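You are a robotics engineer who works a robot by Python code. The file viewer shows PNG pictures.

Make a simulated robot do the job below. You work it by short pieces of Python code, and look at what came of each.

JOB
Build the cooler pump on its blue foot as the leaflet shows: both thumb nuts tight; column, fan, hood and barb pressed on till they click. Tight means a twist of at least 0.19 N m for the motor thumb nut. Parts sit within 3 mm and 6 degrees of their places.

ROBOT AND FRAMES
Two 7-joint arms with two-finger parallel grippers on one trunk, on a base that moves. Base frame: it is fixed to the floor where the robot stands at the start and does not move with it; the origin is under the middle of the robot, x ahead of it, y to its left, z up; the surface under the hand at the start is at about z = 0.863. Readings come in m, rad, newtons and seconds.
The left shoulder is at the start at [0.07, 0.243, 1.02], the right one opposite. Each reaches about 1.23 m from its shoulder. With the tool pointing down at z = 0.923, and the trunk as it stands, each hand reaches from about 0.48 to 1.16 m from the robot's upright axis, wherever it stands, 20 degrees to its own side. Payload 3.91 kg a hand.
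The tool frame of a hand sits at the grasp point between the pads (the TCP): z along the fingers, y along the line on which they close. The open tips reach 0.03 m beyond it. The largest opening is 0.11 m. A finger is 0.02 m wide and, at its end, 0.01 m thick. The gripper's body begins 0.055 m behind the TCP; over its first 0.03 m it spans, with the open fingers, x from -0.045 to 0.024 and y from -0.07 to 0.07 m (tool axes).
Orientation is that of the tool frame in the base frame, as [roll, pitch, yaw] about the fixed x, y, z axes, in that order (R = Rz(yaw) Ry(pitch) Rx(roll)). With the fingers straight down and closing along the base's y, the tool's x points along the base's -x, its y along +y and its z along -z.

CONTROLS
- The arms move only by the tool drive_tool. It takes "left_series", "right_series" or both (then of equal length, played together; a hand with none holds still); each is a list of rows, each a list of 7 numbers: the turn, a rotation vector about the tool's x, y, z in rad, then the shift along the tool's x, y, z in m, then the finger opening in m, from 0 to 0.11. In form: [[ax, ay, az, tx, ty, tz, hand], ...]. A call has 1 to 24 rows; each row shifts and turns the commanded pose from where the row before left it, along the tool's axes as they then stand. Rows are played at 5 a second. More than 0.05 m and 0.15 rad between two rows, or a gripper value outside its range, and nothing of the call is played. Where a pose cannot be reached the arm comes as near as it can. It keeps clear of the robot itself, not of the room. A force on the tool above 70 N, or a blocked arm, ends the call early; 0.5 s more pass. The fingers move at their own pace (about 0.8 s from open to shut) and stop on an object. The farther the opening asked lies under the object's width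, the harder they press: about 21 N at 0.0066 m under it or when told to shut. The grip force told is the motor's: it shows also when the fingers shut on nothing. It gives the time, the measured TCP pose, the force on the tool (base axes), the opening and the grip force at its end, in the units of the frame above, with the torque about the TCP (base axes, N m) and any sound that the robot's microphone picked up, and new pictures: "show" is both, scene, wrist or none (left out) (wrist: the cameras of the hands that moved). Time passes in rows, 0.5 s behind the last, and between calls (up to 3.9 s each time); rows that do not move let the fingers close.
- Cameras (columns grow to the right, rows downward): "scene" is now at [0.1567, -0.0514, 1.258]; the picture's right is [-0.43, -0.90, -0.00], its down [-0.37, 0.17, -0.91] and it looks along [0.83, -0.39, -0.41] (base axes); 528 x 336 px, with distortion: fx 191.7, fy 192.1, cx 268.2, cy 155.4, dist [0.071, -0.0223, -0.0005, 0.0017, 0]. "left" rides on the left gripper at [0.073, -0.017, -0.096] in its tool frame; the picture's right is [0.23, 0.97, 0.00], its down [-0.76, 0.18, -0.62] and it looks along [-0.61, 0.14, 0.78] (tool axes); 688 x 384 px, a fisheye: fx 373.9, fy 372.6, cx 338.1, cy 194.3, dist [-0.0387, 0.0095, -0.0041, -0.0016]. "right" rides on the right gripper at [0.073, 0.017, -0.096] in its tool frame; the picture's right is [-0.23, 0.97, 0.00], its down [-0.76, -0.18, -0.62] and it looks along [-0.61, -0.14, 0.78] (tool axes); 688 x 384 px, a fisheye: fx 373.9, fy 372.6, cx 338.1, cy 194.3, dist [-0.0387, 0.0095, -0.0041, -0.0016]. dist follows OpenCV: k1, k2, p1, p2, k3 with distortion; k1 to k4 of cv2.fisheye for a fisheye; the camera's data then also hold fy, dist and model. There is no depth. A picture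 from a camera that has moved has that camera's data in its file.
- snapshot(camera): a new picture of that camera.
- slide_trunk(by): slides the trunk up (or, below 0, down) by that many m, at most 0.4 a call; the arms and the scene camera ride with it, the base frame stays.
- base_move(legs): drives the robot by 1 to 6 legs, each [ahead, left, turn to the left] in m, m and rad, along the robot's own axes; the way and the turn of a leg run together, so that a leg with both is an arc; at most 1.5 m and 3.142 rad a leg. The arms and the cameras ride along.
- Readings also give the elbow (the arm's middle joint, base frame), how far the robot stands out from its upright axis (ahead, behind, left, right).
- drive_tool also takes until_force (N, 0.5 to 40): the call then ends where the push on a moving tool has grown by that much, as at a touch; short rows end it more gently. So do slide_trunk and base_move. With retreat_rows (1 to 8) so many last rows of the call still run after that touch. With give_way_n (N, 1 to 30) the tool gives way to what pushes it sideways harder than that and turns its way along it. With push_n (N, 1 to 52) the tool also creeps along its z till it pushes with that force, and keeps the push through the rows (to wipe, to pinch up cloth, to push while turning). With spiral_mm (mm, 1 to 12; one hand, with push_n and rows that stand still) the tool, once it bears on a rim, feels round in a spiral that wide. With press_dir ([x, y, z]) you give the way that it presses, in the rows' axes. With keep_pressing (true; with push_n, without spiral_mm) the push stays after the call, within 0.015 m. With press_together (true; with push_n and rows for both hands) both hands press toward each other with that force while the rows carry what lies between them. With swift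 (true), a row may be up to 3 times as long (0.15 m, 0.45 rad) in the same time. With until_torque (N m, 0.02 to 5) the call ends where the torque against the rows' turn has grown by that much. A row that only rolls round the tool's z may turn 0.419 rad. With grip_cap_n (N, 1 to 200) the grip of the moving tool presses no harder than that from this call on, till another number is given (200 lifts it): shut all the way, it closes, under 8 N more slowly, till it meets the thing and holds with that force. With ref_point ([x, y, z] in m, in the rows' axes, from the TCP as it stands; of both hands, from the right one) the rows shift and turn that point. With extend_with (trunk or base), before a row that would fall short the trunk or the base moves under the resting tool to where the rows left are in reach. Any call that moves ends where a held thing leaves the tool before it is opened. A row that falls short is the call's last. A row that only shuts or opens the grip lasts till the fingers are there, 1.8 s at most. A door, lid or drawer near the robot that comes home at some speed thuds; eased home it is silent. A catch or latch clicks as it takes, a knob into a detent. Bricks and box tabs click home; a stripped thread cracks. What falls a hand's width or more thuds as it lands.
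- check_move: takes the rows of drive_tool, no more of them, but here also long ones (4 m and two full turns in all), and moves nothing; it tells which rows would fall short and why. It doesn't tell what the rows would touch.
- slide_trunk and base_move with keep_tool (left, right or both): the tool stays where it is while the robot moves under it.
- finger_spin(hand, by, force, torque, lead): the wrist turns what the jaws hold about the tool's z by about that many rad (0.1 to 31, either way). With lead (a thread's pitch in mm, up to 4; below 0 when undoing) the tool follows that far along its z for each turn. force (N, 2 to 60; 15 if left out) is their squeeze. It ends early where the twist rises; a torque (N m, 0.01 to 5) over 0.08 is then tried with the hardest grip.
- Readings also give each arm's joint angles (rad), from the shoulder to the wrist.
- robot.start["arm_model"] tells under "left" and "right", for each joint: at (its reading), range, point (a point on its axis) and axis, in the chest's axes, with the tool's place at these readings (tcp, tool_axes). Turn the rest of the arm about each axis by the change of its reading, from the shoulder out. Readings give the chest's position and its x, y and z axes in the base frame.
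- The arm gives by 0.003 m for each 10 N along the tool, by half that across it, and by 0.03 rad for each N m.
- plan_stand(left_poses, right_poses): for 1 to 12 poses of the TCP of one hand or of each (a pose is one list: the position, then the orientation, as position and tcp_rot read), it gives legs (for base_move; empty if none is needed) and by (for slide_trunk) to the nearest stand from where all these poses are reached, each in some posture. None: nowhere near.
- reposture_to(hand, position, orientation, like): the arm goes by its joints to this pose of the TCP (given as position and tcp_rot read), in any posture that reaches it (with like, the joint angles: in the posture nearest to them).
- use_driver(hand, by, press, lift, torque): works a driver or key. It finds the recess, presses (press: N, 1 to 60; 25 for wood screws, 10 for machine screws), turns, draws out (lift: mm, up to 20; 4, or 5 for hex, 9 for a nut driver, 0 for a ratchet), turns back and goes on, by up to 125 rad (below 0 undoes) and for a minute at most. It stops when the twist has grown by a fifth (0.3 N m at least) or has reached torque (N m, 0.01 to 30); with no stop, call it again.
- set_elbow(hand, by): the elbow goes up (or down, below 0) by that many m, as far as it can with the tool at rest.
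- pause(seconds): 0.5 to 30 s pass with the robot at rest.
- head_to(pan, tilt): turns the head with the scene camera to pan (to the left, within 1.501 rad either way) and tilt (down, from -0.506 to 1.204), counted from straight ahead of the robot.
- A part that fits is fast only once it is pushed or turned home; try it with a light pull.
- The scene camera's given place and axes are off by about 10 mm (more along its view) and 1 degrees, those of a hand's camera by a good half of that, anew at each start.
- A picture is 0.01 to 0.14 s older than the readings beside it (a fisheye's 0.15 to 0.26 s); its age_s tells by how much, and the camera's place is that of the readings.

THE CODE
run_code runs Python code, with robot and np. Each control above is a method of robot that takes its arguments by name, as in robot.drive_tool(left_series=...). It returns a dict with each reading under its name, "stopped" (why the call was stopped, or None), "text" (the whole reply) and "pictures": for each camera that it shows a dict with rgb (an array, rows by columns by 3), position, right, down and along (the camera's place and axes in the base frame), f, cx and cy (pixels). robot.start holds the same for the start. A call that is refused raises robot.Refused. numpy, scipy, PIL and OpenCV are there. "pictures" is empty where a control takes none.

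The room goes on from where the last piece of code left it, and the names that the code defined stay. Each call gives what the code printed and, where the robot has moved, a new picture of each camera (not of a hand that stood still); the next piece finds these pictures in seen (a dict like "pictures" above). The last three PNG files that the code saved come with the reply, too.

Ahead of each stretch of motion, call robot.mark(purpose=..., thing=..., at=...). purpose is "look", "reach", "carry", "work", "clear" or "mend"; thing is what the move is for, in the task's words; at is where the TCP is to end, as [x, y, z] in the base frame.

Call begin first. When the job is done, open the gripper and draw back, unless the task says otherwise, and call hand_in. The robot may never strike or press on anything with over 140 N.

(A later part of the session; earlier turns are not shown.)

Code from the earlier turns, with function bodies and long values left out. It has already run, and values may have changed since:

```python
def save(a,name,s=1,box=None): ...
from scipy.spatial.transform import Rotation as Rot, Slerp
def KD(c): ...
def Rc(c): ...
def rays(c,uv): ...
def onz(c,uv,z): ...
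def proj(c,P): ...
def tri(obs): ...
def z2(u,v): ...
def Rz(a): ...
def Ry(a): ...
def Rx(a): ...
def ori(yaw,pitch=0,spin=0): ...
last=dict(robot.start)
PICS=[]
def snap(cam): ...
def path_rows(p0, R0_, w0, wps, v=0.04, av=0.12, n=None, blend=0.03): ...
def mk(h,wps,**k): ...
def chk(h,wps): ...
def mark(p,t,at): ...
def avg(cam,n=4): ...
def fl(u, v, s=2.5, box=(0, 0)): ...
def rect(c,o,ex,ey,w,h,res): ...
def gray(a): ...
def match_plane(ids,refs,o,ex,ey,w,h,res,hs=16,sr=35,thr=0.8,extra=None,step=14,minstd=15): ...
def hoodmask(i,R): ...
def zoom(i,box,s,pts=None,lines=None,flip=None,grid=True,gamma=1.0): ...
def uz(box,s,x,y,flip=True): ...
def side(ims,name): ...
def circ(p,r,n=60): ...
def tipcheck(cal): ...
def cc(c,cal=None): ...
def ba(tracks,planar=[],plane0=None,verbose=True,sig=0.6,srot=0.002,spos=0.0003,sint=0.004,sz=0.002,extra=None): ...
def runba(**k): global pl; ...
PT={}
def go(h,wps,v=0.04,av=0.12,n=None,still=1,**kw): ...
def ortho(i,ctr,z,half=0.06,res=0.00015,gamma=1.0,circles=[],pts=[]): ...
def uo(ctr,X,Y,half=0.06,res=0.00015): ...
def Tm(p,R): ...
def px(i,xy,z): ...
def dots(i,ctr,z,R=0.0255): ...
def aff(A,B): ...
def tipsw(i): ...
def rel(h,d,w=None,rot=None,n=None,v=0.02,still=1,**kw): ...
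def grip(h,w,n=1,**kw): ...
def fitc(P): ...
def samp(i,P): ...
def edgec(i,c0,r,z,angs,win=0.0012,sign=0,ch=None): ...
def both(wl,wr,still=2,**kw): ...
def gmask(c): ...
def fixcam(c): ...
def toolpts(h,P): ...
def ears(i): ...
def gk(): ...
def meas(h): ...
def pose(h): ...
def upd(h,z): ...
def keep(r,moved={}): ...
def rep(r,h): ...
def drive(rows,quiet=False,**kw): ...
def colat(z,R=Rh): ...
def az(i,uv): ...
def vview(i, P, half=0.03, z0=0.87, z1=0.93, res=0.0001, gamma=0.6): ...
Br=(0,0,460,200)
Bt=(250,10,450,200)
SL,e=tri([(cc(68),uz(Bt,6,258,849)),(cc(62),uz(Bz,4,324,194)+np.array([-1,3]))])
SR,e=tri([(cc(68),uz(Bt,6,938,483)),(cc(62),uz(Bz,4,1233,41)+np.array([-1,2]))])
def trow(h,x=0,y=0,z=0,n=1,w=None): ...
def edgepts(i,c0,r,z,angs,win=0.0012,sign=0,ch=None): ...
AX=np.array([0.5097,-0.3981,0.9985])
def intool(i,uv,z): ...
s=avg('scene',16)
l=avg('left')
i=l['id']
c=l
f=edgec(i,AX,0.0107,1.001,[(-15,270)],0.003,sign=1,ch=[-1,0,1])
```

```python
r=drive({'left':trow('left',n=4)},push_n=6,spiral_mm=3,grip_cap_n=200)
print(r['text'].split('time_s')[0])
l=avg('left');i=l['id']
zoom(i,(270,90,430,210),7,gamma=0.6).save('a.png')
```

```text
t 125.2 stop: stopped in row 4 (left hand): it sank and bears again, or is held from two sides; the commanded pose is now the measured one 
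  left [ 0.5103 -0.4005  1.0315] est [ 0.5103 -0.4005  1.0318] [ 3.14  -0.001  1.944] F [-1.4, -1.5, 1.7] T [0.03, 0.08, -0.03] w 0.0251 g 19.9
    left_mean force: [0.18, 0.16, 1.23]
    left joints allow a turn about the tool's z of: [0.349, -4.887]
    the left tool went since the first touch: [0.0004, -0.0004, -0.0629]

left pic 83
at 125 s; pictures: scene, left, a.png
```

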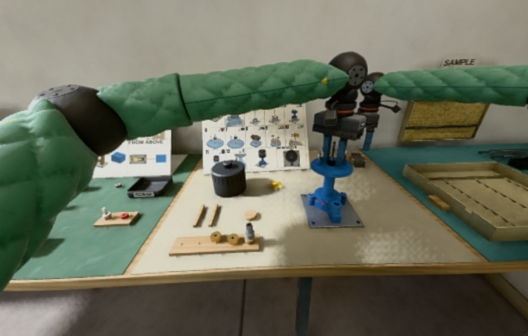

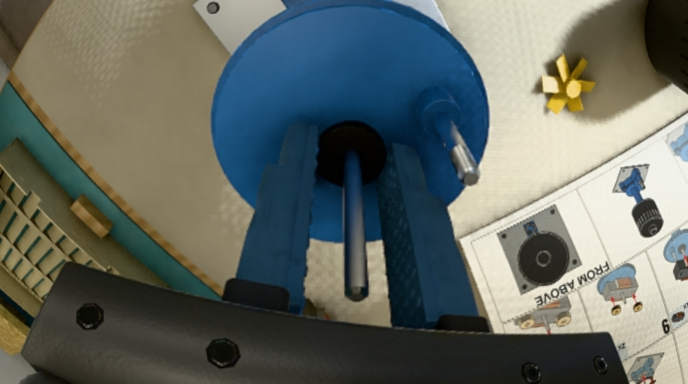

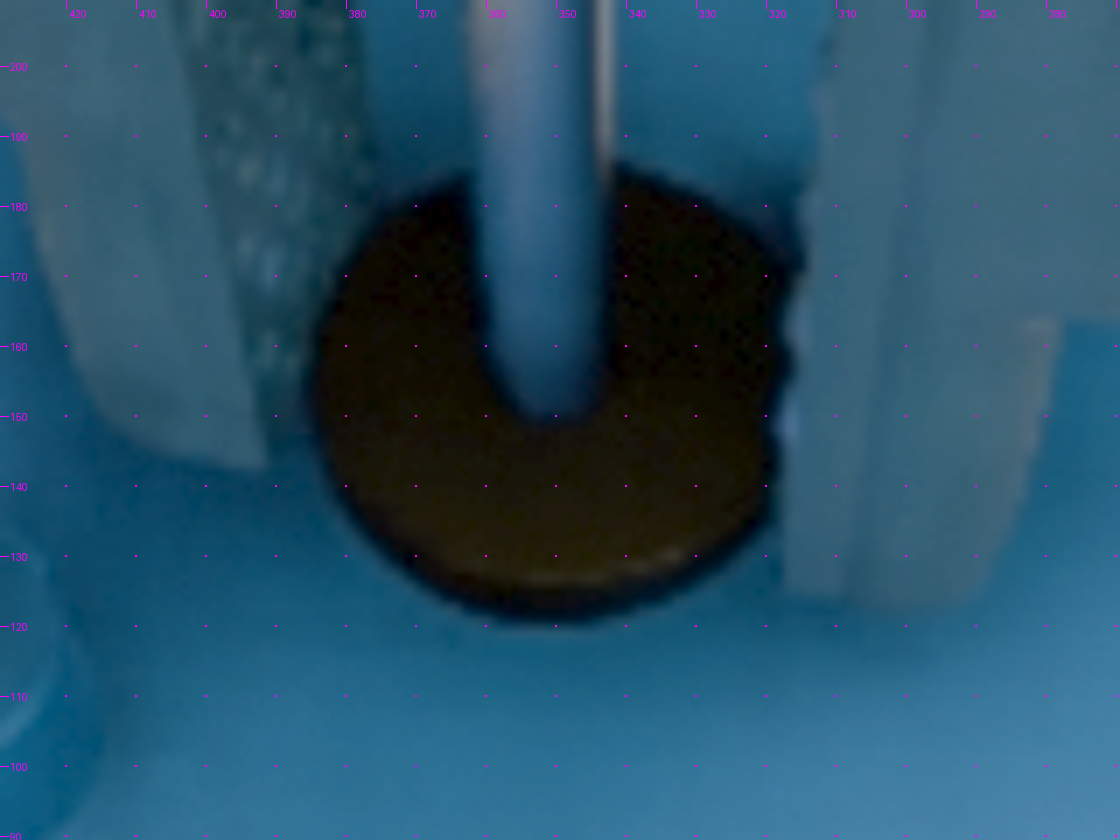

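```python
mark('clear','washer',[AX[0],AX[1],1.11])
grip('left',0.032)
m1,m2,m3=PT['m1'],PT['m2'],PT['m3'];MY=np.arctan2(*(m3-m1)[1::-1])+np.pi/2;mc=(m1+m2+m3)/3;print(MY,mc,np.linalg.norm(m3-m1))
print(tri([(cc(64),uz(Br,4,1090,207)),(cc(67),(154,202)),(cc(66),(149,203.5))]))
ortho(63,mc,0.887,0.06,0.00015,gamma=0.7).save('b.png')
n1=PT['nut1'];p,R=pose('left')
wl=[(p+[0,0,0.075],),(p+[0.002,0.04,0.088],),([0.519,-0.11,1.03],ori(-0.85),0.036),([n1[0],n1[1],0.98],ori(-0.8)),([n1[0],n1[1],0.945],)]
wr=[([mc[0],mc[1],0.955],ori(MY)),([mc[0],mc[1],0.925],None,0.106)]
mark('reach','motor',[mc[0],mc[1],0.897])
r=both(wl,wr)
l=avg('left');c=avg('right');i=c['id']
ortho(i,mc,0.887,0.06,0.00012,gamma=0.7).save('a.png')
```

```text
t 126.0 stop: None 
  left [ 0.51   -0.4005  1.0314] est [ 0.51   -0.4005  1.032 ] [-3.141 -0.003  1.944] F [0.0, 0.2, -0.3] T [0.01, 0.01, 0.01] w 0.032 g 0.0
    left_mean force: [-0.46, -0.18, 0.76]
    left joints allow a turn about the tool's z of: [0.349, -4.887]
0.9758191071827222 [ 0.6663 -0.6902  0.8872] 0.06813420247565302
(array([ 0.5196, -0.0732,  0.8847]), [array([-0.2, -0.2]), array([-0.8,  0.6]), array([ 1.1, -0.3])])
t 129.5 stop: None 
  left [ 0.521  -0.0744  0.9448] est [ 0.5206 -0.074   0.9449] [3.141 0.004 2.342] F [-0.5, 0.7, -0.5] T [-0.01, 0.0, -0.04] w 0.035 g 0.0
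    left_mean force: [-0.2, -0.11, 0.12]
    left joints allow a turn about the tool's z of: [0.698, -6.283]
t 129.5 stop: None 
  right [ 0.6668 -0.691   0.9219] est [ 0.6666 -0.6907  0.9231] [-3.14   0.004 -2.162] F [-0.2, -0.5, -0.6] T [-0.04, -0.05, 0.01] w 0.107 g 0.1
    right_mean force: [0.06, 0.39, 0.08]
    right joints allow a turn about the tool's z of: [4.189, -2.269]
left pic 84
right pic 85
at 129 s; pictures: scene, right, left, b.png, a.png
```

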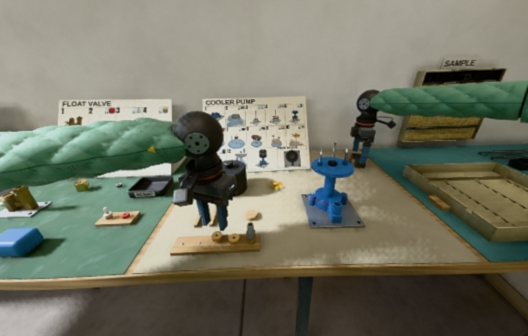

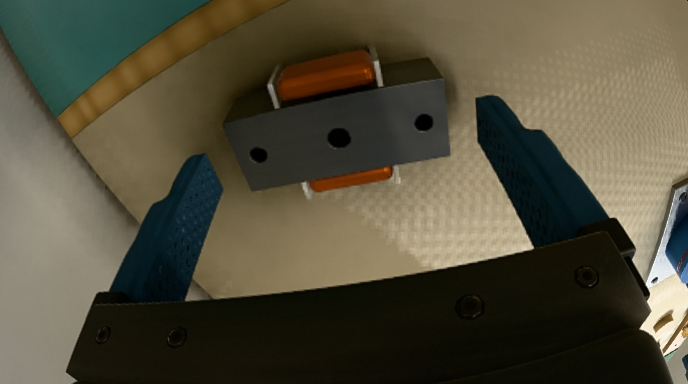

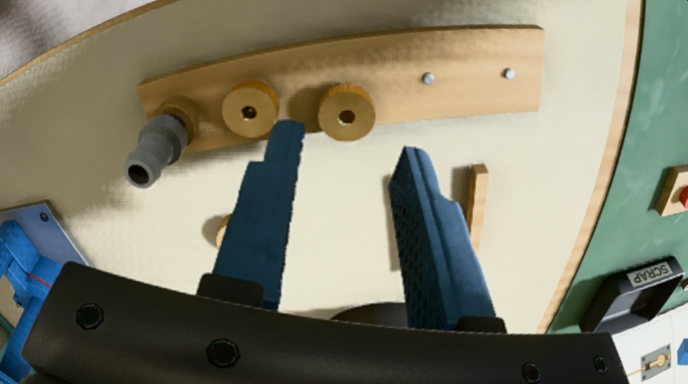

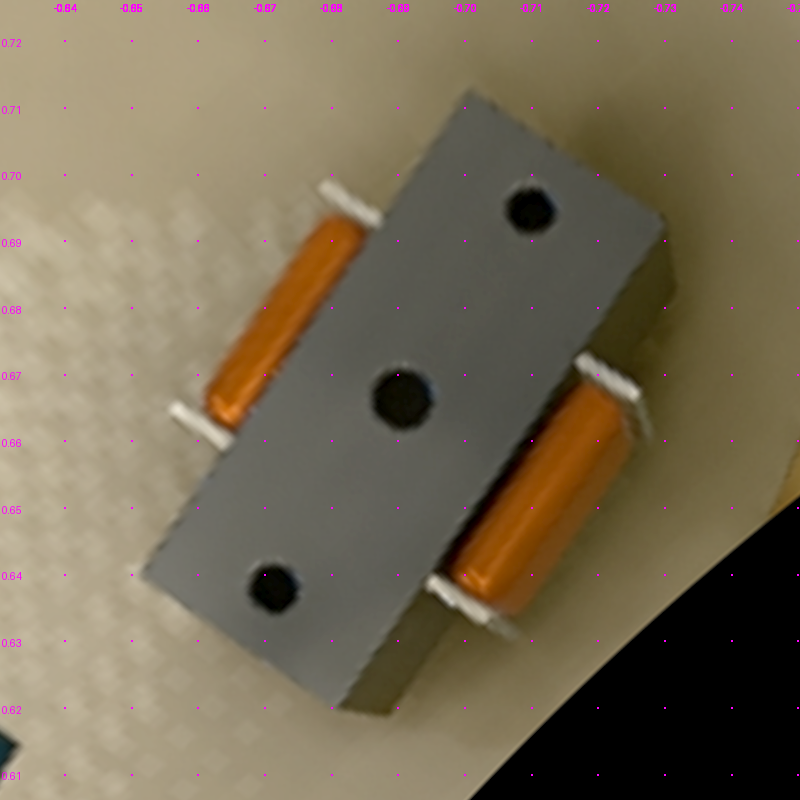

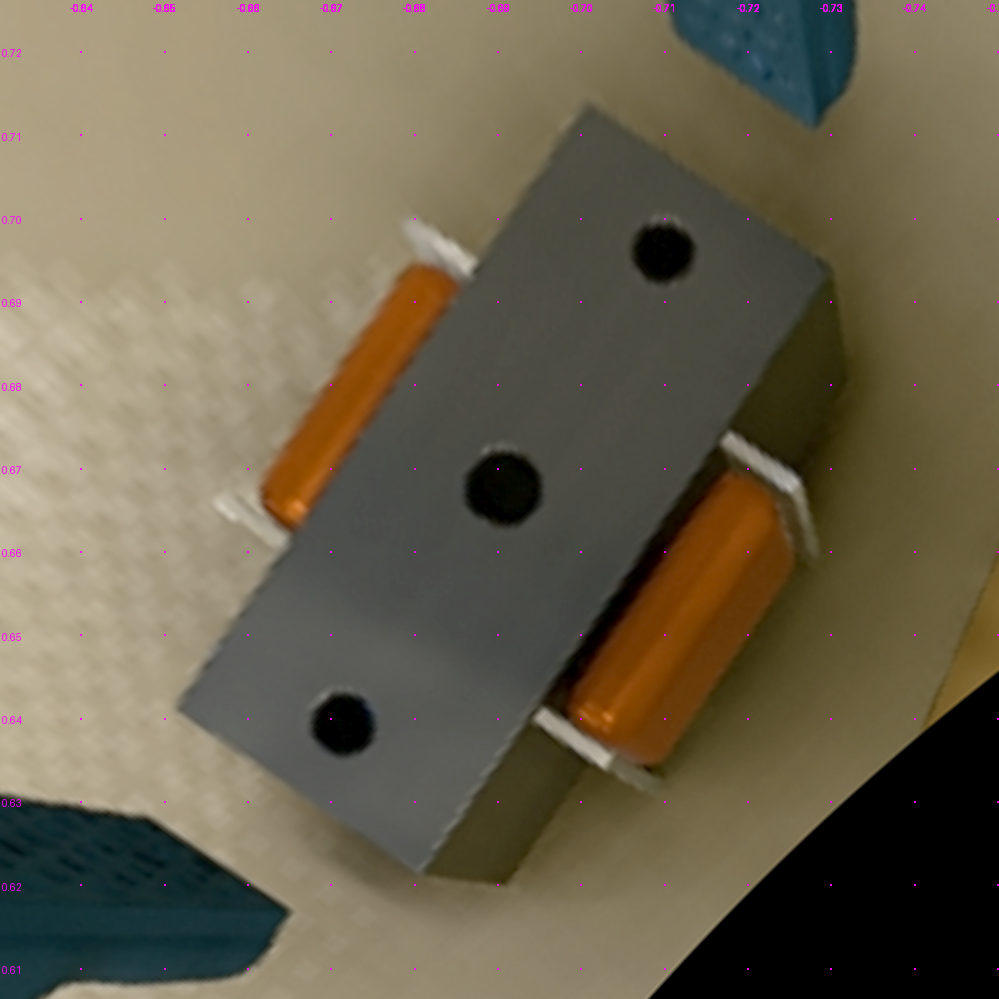

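```python
rows=mk('right',[([0.6673,-0.6905,0.8975],ori(MY),0.10)],v=0.02)+[[0,0,0,0,0,0,0.10]]+[[0,0,0,0,0,0,0.07]]*2
r=drive({'right':rows})
c=avg('right');iM=c['id']
def holes(i,z,ctr,yaw):
    out=[]
    for s,rad in((1,.0038),(0,.0046),(-1,.0038)):
        q=np.array(ctr[:2])+s*0.034*np.array([-np.sin(yaw),np.cos(yaw)])
        f=edgec(i,q,rad,z,[(0,360)],0.0025,sign=1);out.append(np.r_[f[:2],z])
    return np.array(out)
H=holes(iM,0.887,c['tp'],MY);HT=(H-c['tp'])@c['tR'];print(HT);Rm0=c['tR'].copy()
print(np.arctan2(*(SL-SR)[1::-1])-np.pi/2,(SL+SR)/2)
a=onz(cc(75),uz(Bt,6,259,828),1.0435);b=onz(cc(68),uz(Bt,6,258,849),1.0435);b2=onz(cc(68),uz(Bt,6,938,483),1.0435);print(a,b,b2,np.arctan2(*(b-b2)[1::-1])-np.pi/2)
```

```text
t 131.3 stop: None 
  right [ 0.668  -0.6885  0.8964] est [ 0.6676 -0.6895  0.897 ] [ 3.139 -0.005 -2.171] F [-2.1, 1.6, 0.8] T [0.04, 0.06, 0.01] w 0.0878 g 21.3
    right_mean force: [-0.24, 0.4, 0.27]
    right joints allow a turn about the tool's z of: [4.189, -2.269]
right pic 86
circle [ 0.6388 -0.6709  0.0038] n 113 of 120 sd 0.1
circle [ 0.667  -0.69    0.0046] n 107 of 120 sd 0.11
circle [ 0.6951 -0.7091  0.0037] n 100 of 120 sd 0.09
[[ 0.001   0.0337  0.0102]
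 [ 0.0008 -0.0004  0.0101]
 [ 0.0007 -0.0343  0.01  ]]
-0.4150653649235465 [ 0.5106 -0.399   1.0433]
[ 0.5234 -0.3668  1.0435] [ 0.5242 -0.3676  1.0435] [ 0.4971 -0.4298  1.0435] -0.4107654917499266
at 131 s; pictures: scene, right
```

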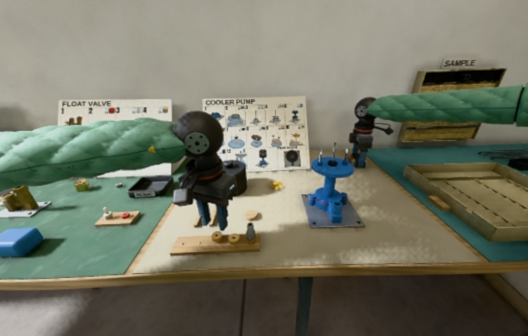

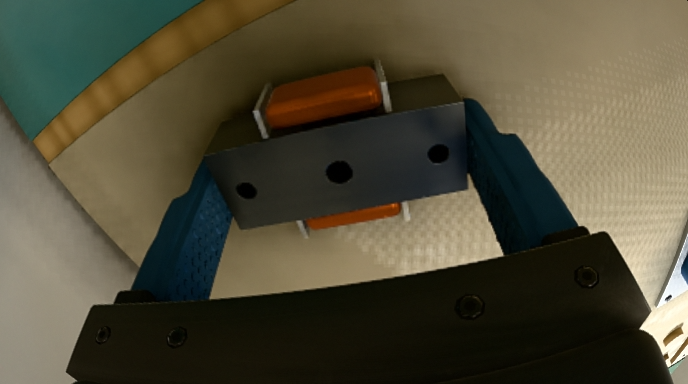

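```python
p,R=pose('right');Rm1=Rz(-0.412-0.9746)@Rm0;MB=np.array([0.0008,-0.0003,0.034])
t=np.array([AX[0],AX[1],1.101])-Rm1@MB
mark('carry','motor',[AX[0],AX[1],1.044])
r=go('right',[(p+[0,0,0.03],),(p+[-0.02,0.04,0.13],Rz(-0.25)@Rm0),(t+[0.045,-0.085,0.012],Rz(0.15)@Rm1),(t+[0.003,-0.006,0.012],Rm1),(t,)],v=0.035,still=3)
c=avg('right');i=c['id']
zoom(i,(190,10,490,240),5,gamma=0.7,pts=[SL,SR]).save('a.png')
```

```text
t 135.7 stop: None 
  right [ 0.5106 -0.3976  1.1363] est [ 0.5106 -0.3978  1.1359] [ 3.135 -0.001  2.723] F [0.3, 0.0, -6.6] T [0.02, -0.02, 0.03] w 0.0878 g 21.0
    right_mean force: [-0.49, 0.21, -6.29]
    right joints allow a turn about the tool's z of: [2.094, -4.189]
right pic 87
at 136 s; pictures: scene, right, a.png
```

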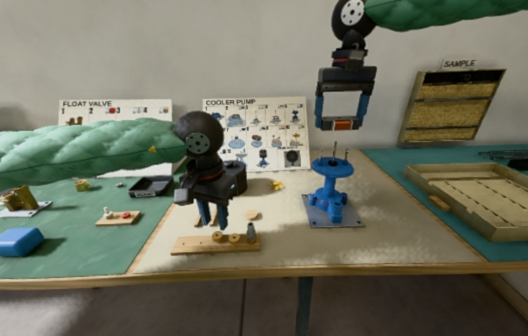

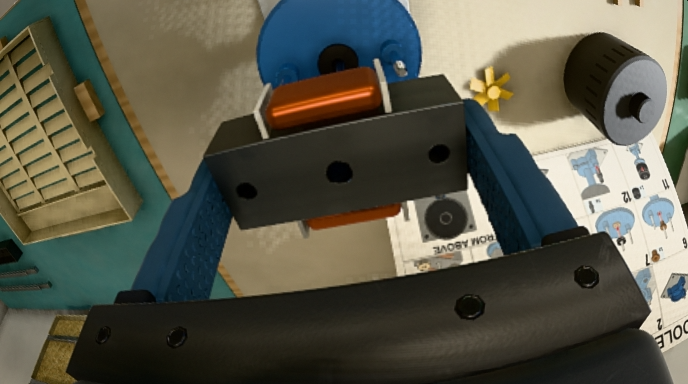

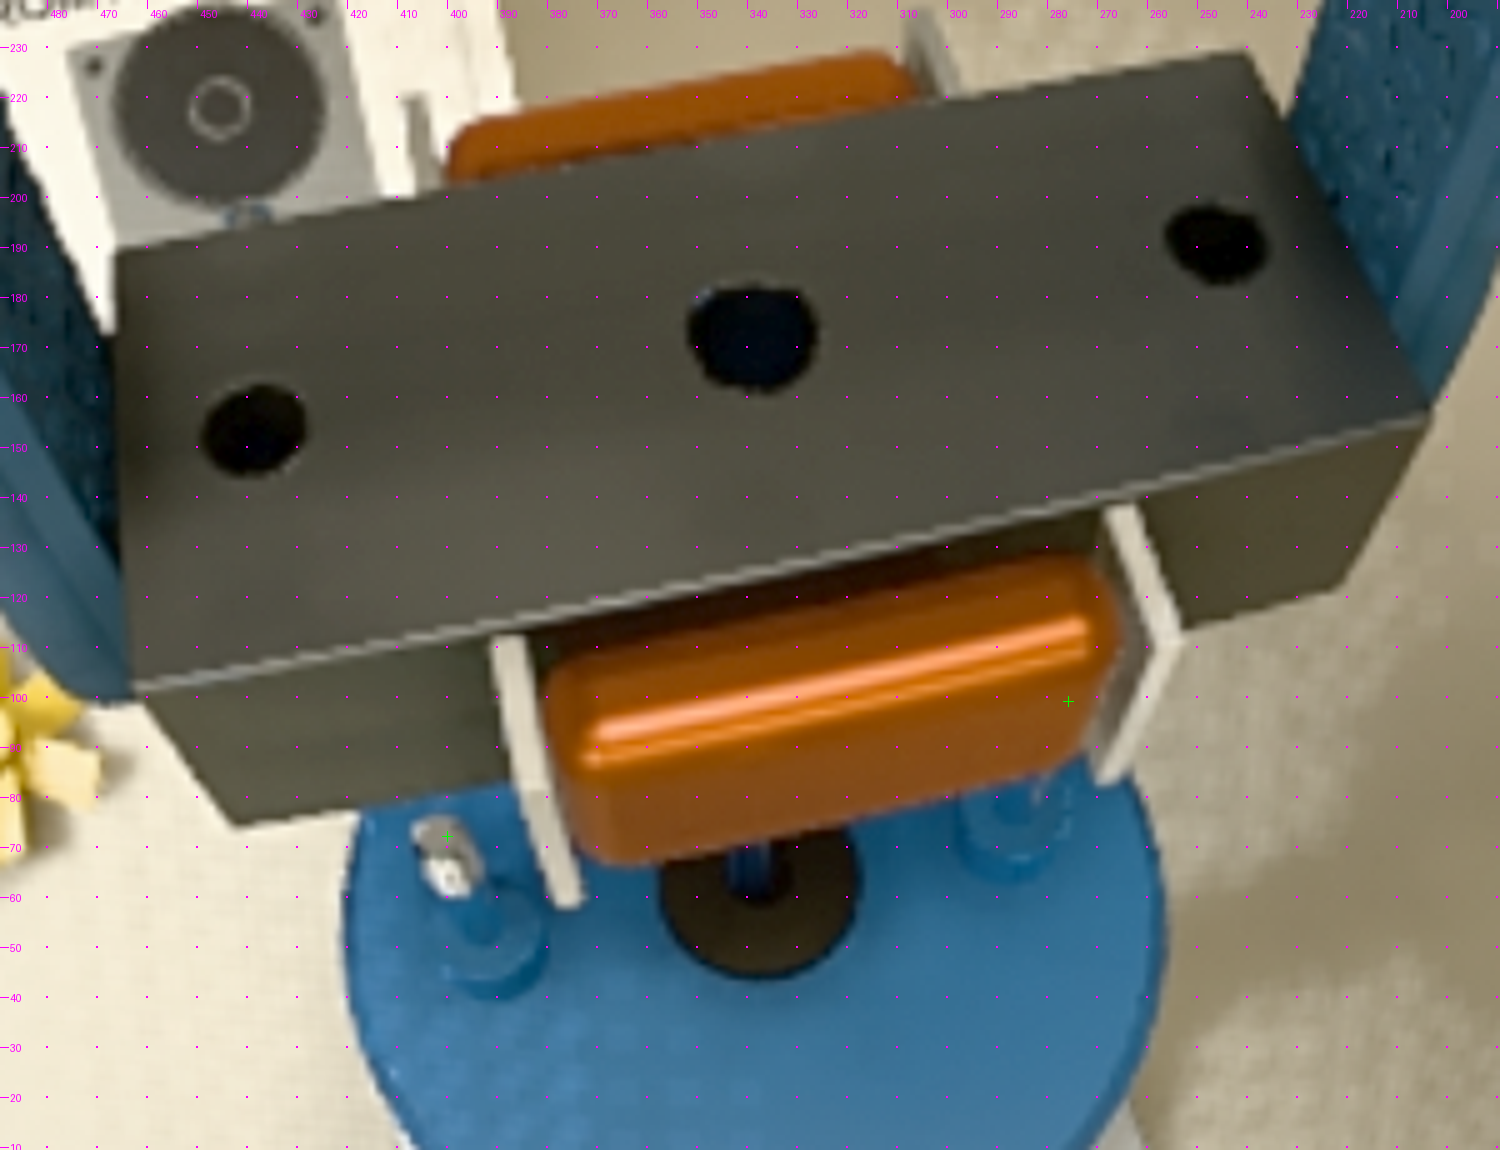

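```python
c=PICS[87];a=onz(cc(87),uz((190,10,490,240),5,439,835),1.0435);hb=c['tp']+(HT+[0,0,0.024])@c['tR'].T
g=edgec(87,AX,0.055,0.9942,[(45,120),(200,250)],0.003,sign=1,ch=[1,0,-1])
print(a,hb,a-hb[0],g[:2]-hb[1,:2],np.arctan2(*(hb[0]-hb[2])[1::-1])-np.pi/2,Rot.from_matrix(c['tR']@Rm1.T).as_rotvec())
d=(a-hb[0])*[1,1,0];assert np.linalg.norm(d)<0.003
p,R=pose('right')
go('right',[(p+d+[0,0,-0.03],Rz(0.002)@R)],v=0.015,still=0)
r=rel('right',[0,0,-0.023],v=0.003,still=2,until_force=4)
c=avg('right');i=c['id']
g=edgec(i,AX,0.055,0.9942,[(75,135),(180,225)],0.003,sign=1,ch=[1,0,-1]);hb=c['tp']+(HT+[0,0,0.024])@c['tR'].T;print(hb,g[:2]-hb[1,:2])
zoom(i,(190,0,490,240),5,gamma=0.7).save('a.png')
```

```text
circle [ 0.511  -0.3976  0.0541] n 36 of 42 sd 0.12
[ 0.5249 -0.3671  1.0435] [[ 0.5237 -0.3667  1.1025]
 [ 0.51   -0.3979  1.1024]
 [ 0.4964 -0.429   1.1022]] [ 0.0012 -0.0004 -0.059 ] [0.0009 0.0003] -0.41364599999498797 [ 0.002  -0.005  -0.0017]
t 136.7 stop: None 
  right [ 0.5095 -0.3997  1.1066] est [ 0.5107 -0.3991  1.1065] [ 3.135 -0.003  2.723] F [1.2, -0.3, -6.1] T [0.01, -0.01, 0.02] w 0.0878 g 21.4
    right joints allow a turn about the tool's z of: [2.094, -4.189]
t 139.3 stop: None 
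  right [ 0.5098 -0.3994  1.0839] est [ 0.5103 -0.3993  1.0837] [ 3.135 -0.001  2.723] F [-0.1, -0.2, -5.8] T [0.02, -0.01, 0.02] w 0.0878 g 21.0
    right_mean force: [-0.22, -0.02, -6.21]
    right joints allow a turn about the tool's z of: [2.094, -4.189]
right pic 88
circle [ 0.5105 -0.3974  0.0546] n 26 of 35 sd 0.09
[[ 0.5231 -0.3679  1.0498]
 [ 0.5095 -0.3992  1.0497]
 [ 0.4958 -0.4303  1.0497]] [0.001  0.0018]
at 139 s; pictures: scene, right, a.png
```

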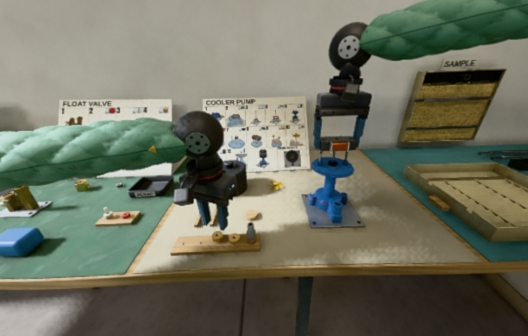

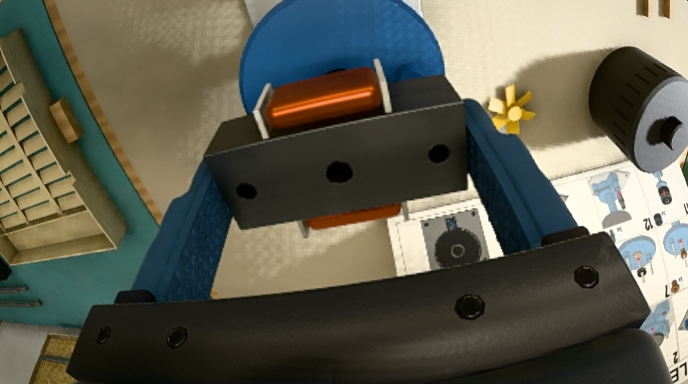

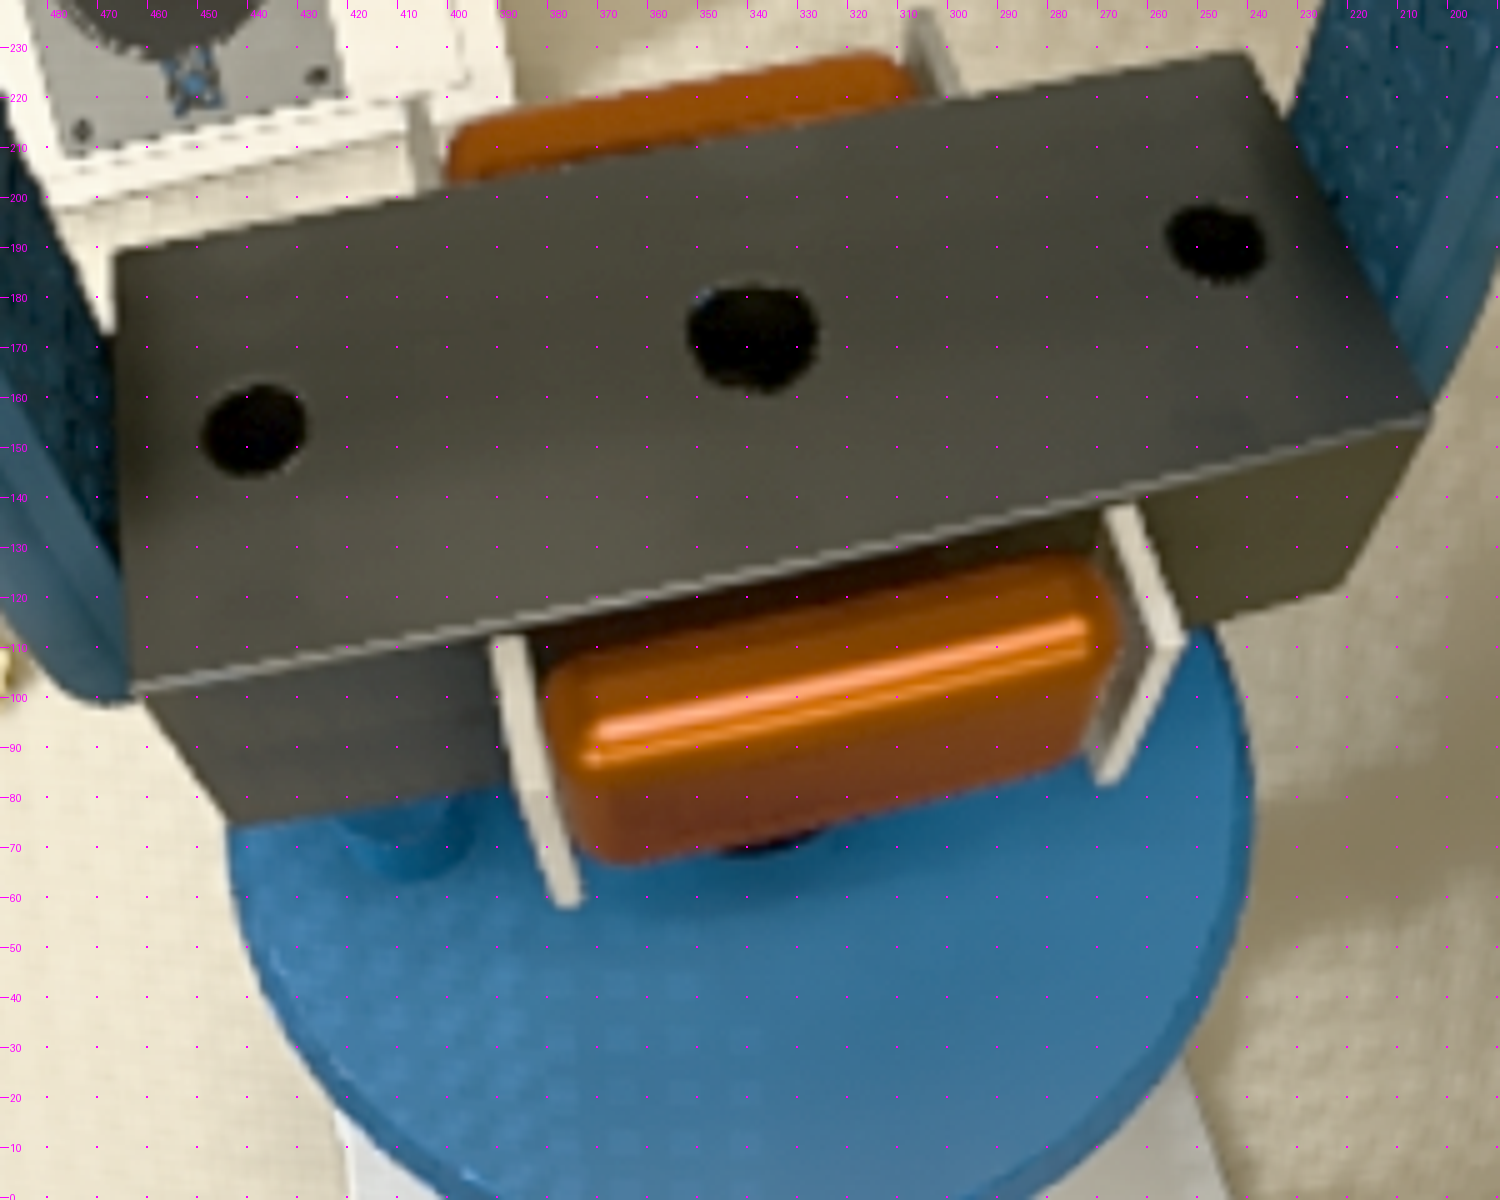

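```python
p,R=pose('right');d=np.array([0.0011,0.0013,0])
rows=mk('right',[(p+d+[0,0,-0.002],),(p+d+[0,0,-0.012],)],n=6)
e=R.T@[0,0,-1]
rows+=trow('right',*(e*0.022),5)+trow('right',*(e*0.012),6)
r=drive({'right':rows},until_force=7)
c=avg('right');i=c['id']
zoom(i,(190,0,490,240),4,gamma=0.6).save('a.png')
```

```text
t 143.0 stop: stopped in row 16 (right hand): the force on the tool changed by as much as was asked; the commanded pose now lies on the row's line, as far along as the tool got 
  right [ 0.5105 -0.399   1.0446] est [ 0.5105 -0.399   1.0448] [ 3.141 -0.002  2.724] F [0.9, 0.1, -4.9] T [-0.06, 0.0, -0.01] w 0.0878 g 21.1
    right joints allow a turn about the tool's z of: [2.094, -4.189]
right pic 89
at 143 s; pictures: scene, right, a.png
```

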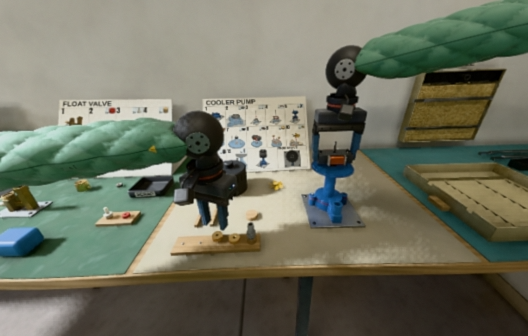

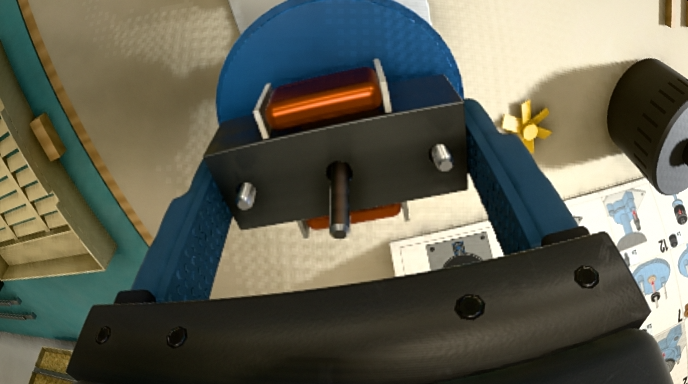

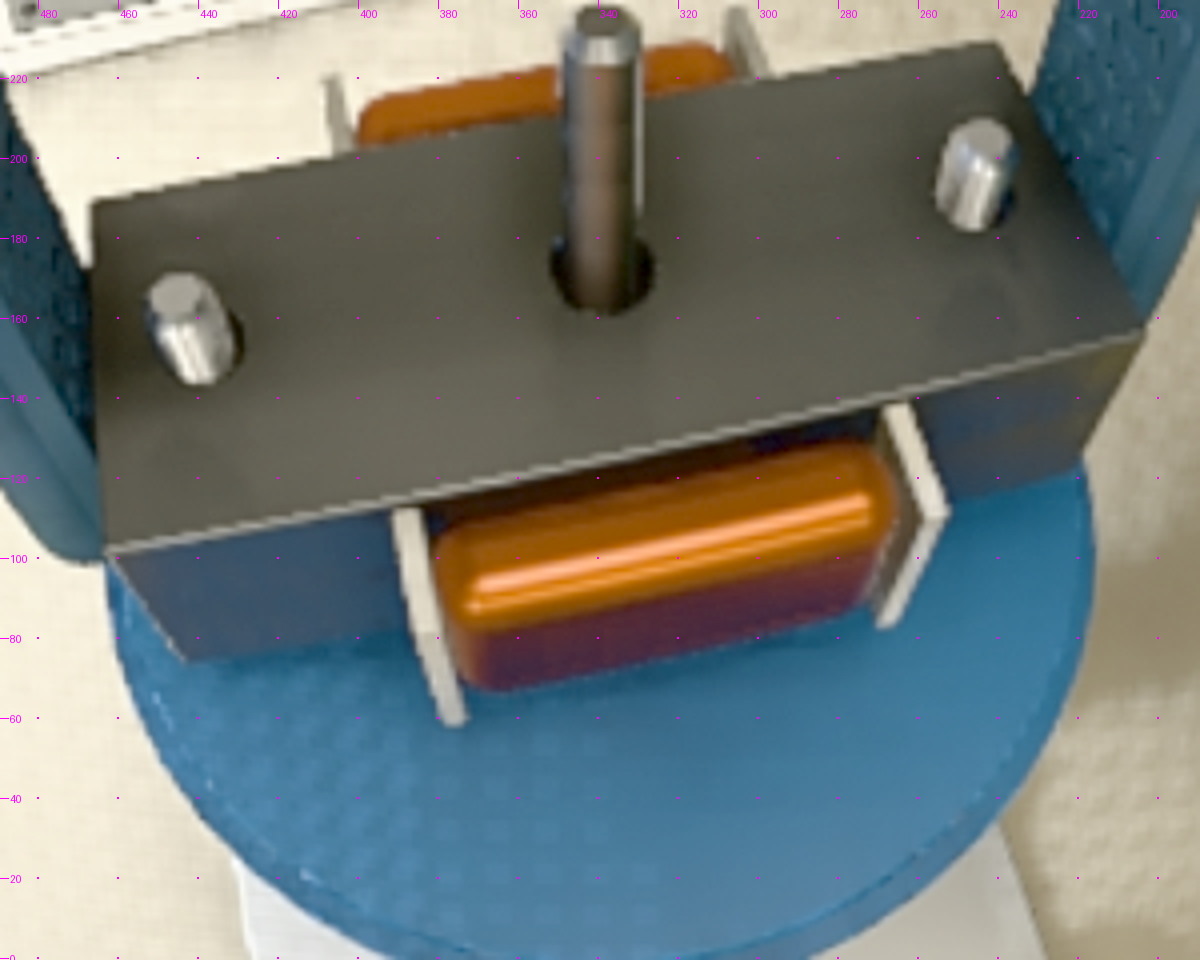

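```python
def onx(i,uv,x):
    c=cc(i);d=rays(c,uv)[0]@c['tR'];p=(c['position']-c['tp'])@c['tR'];return p+d*(x-p[0])/d[0]
for x in(0.0096,0.008):
    for q in[(157,405),(305,430),(470,645),(540,680),(2,215)]: print(x,q,onx(1,uz((465,80,565,180),8,*q),x)-[0,0.0552,0])
n1=PT['nut1'];f=edgec(84,n1,0.012,0.885,[(-130,50)],0.0015);n2=PT['nut2'];f2=edgec(84,n2,0.012,0.885,[(-160,-30)],0.0015)
side([ortho(84,n1,0.885,0.025,0.00007,circles=[f],gamma=0.7),zoom(73,(30,130,210,280),5,gamma=0.7,lines=[circ([*f2[:2],0.885],0.012,30),circ([*f2[:2],0.8735],0.012,30)])],'a.png')
print(intool(89,uz((190,0,490,240),4,178,292),1.0435),onz(cc(89),[uz((190,0,490,240),4,178,292),uz((190,0,490,240),4,984,137)],1.0435))
```

```text
0.0096 (157, 405) [0.0096 0.014  0.001 ]
0.0096 (305, 430) [0.0096 0.0086 0.0046]
0.0096 (470, 645) [0.0096 0.0095 0.0252]
0.0096 (540, 680) [0.0096 0.0077 0.0298]
0.0096 (2, 215) [ 0.0096  0.0137 -0.0131]
0.008 (157, 405) [0.008  0.0153 0.0034]
0.008 (305, 430) [0.008  0.0098 0.0071]
0.008 (470, 645) [0.008  0.0107 0.0283]
0.008 (540, 680) [0.008  0.0089 0.033 ]
0.008 (2, 215) [ 0.008   0.0151 -0.011 ]
circle [ 0.5191 -0.0732  0.0123] n 57 of 60 sd 0.12
circle [ 0.4943 -0.1079  0.0123] n 42 of 44 sd 0.14
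[0.0013 0.0341 0.0018] [[ 0.5235 -0.3672  1.0435]
 [ 0.4965 -0.4295  1.0435]]
at 143 s; pictures: a.png
```

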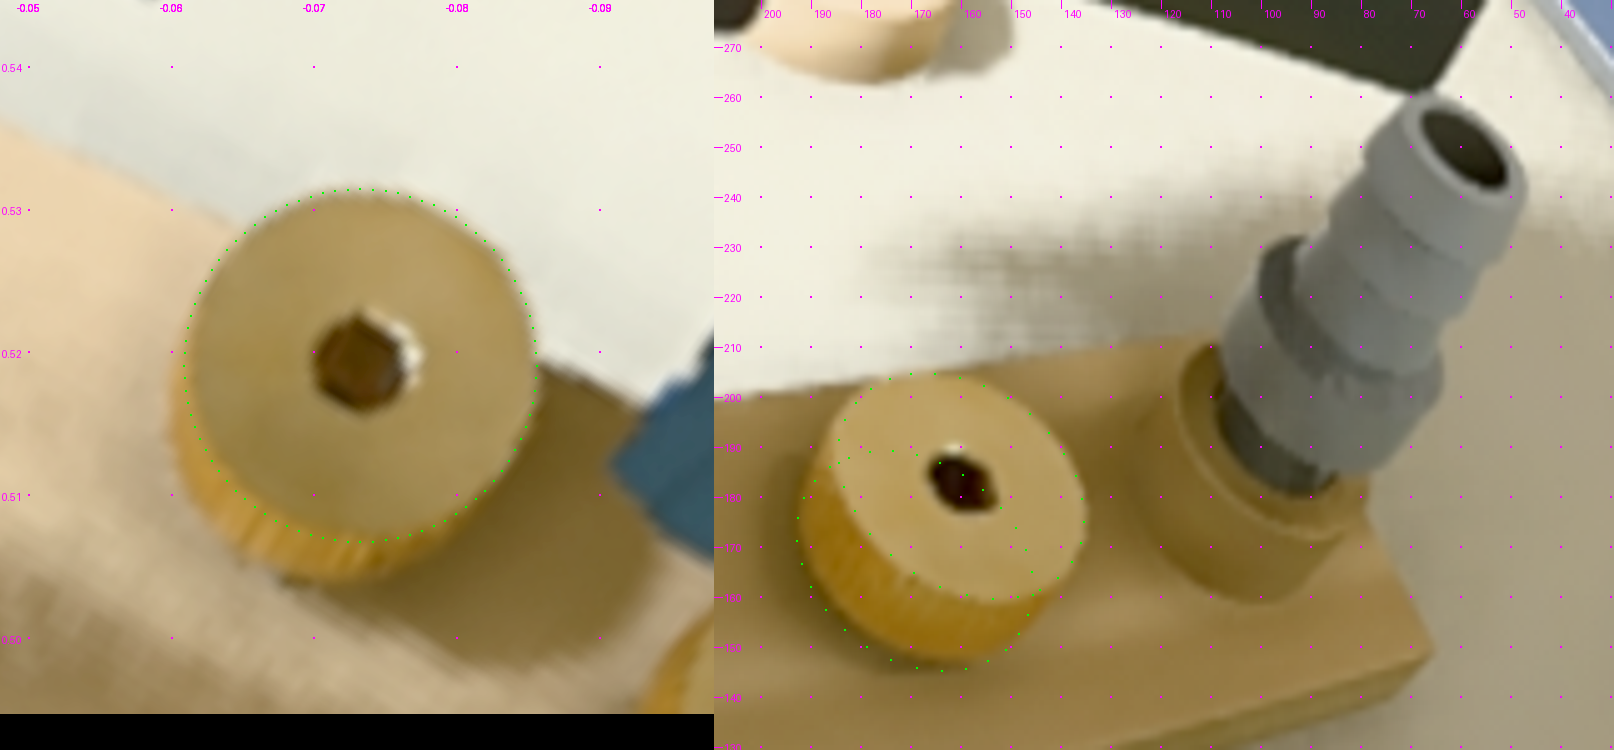

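```python
SL=np.array([0.5235,-0.3672,1.0435]);SR=np.array([0.4965,-0.4295,1.0435])
mark('clear','motor',[0.36,-0.555,1.09])
drive({'right':trow('right',0,0,0.0018,1)+trow('right',n=2,w=0.102)})
c=avg('right');zoom(c['id'],(190,0,490,240),4,gamma=0.6).save('b.png')
p,R=pose('right')
wr=[(p+[0,0,0.065],),(p+[-0.03,-0.04,0.08],ori(-0.2,np.radians(6),0.05),0.11),([0.36,-0.555,1.085],ori(0.8,np.radians(36),0.23))]
wl=[([0.5191,-0.0732,0.92],ori(-0.8),0.035),([0.5191,-0.0732,0.9095],)]
chk('right',wr)
```

```text
t 143.9 stop: None 
  right [ 0.5108 -0.3989  1.0441] est [ 0.5108 -0.3989  1.0437] [ 3.139 -0.004  2.726] F [0.2, 0.1, -0.8] T [0.03, 0.02, 0.03] w 0.1017 g 0.1
    right_mean force: [0.1, -0.13, 0.13]
    right joints allow a turn about the tool's z of: [2.094, -4.189]
right pic 90
every row is in reach
at 144 s; pictures: scene, right, b.png
```

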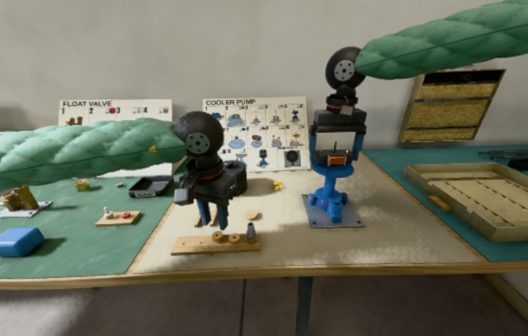

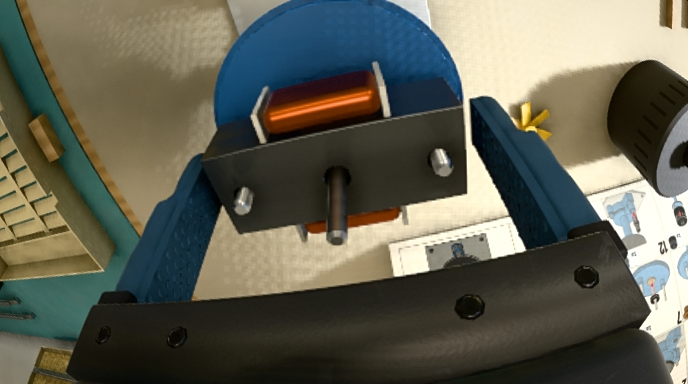

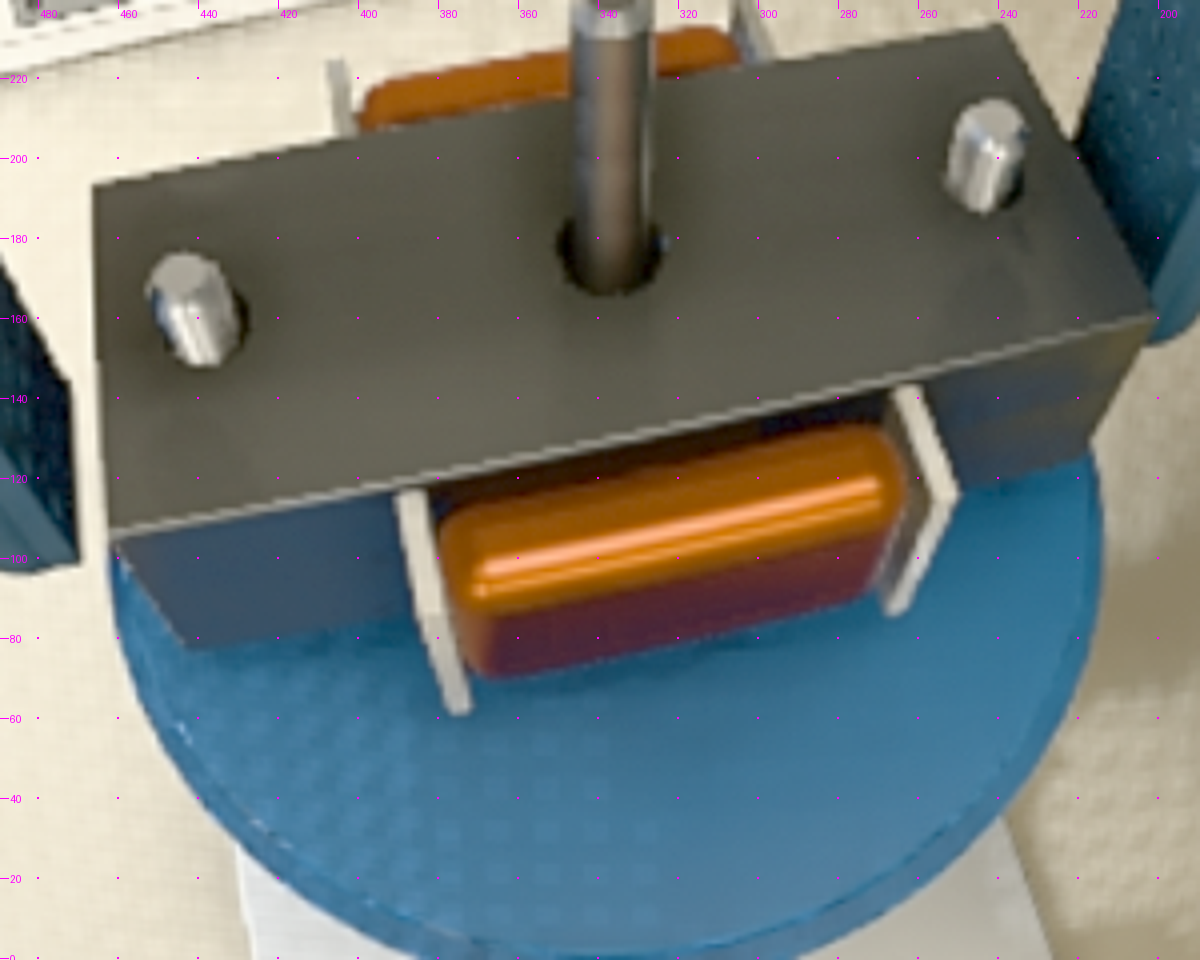

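```python
mark('reach','thumb nut',[0.5191,-0.0732,0.9095])
r=both(wl,wr,still=3);print(last['right_elbow'])
l=avg('left');i=l['id'];c=avg('right');iO=c['id']
f=edgec(i,n1,0.012,0.885,[(-110,30)],0.002);print((np.r_[f[:2],0.885]-l['tp'])@l['tR'])
side([zoom(i,(280,110,420,220),6,gamma=0.7),vview(iO,AX,0.06,0.97,1.08,0.00015)],'a.png')
```

```text
t 148.3 stop: None 
  left [ 0.5183 -0.073   0.9106] est [ 0.5187 -0.0731  0.9101] [-3.14   0.004  2.342] F [0.3, 0.2, 0.6] T [0.0, -0.01, 0.01] w 0.035 g 0.2
    left_mean force: [-0.16, -0.01, 0.26]
    left joints allow a turn about the tool's z of: [0.698, -6.283]
t 148.3 stop: None 
  right [ 0.3592 -0.555   1.0852] est [ 0.3594 -0.555   1.0851] [-2.972  0.612 -2.054] F [0.2, -0.2, 0.3] T [0.0, 0.0, 0.02] w 0.1097 g 0.1
    right_mean force: [0.01, -0.23, 0.29]
    right joints allow a turn about the tool's z of: [4.363, -2.443]
[-0.1911, -0.7119, 1.0812]
left pic 91
right pic 92
circle [ 0.5196 -0.0733  0.0122] n 43 of 47 sd 0.11
[-0.0007  0.0006  0.0256]
at 148 s; pictures: scene, right, left, a.png
```

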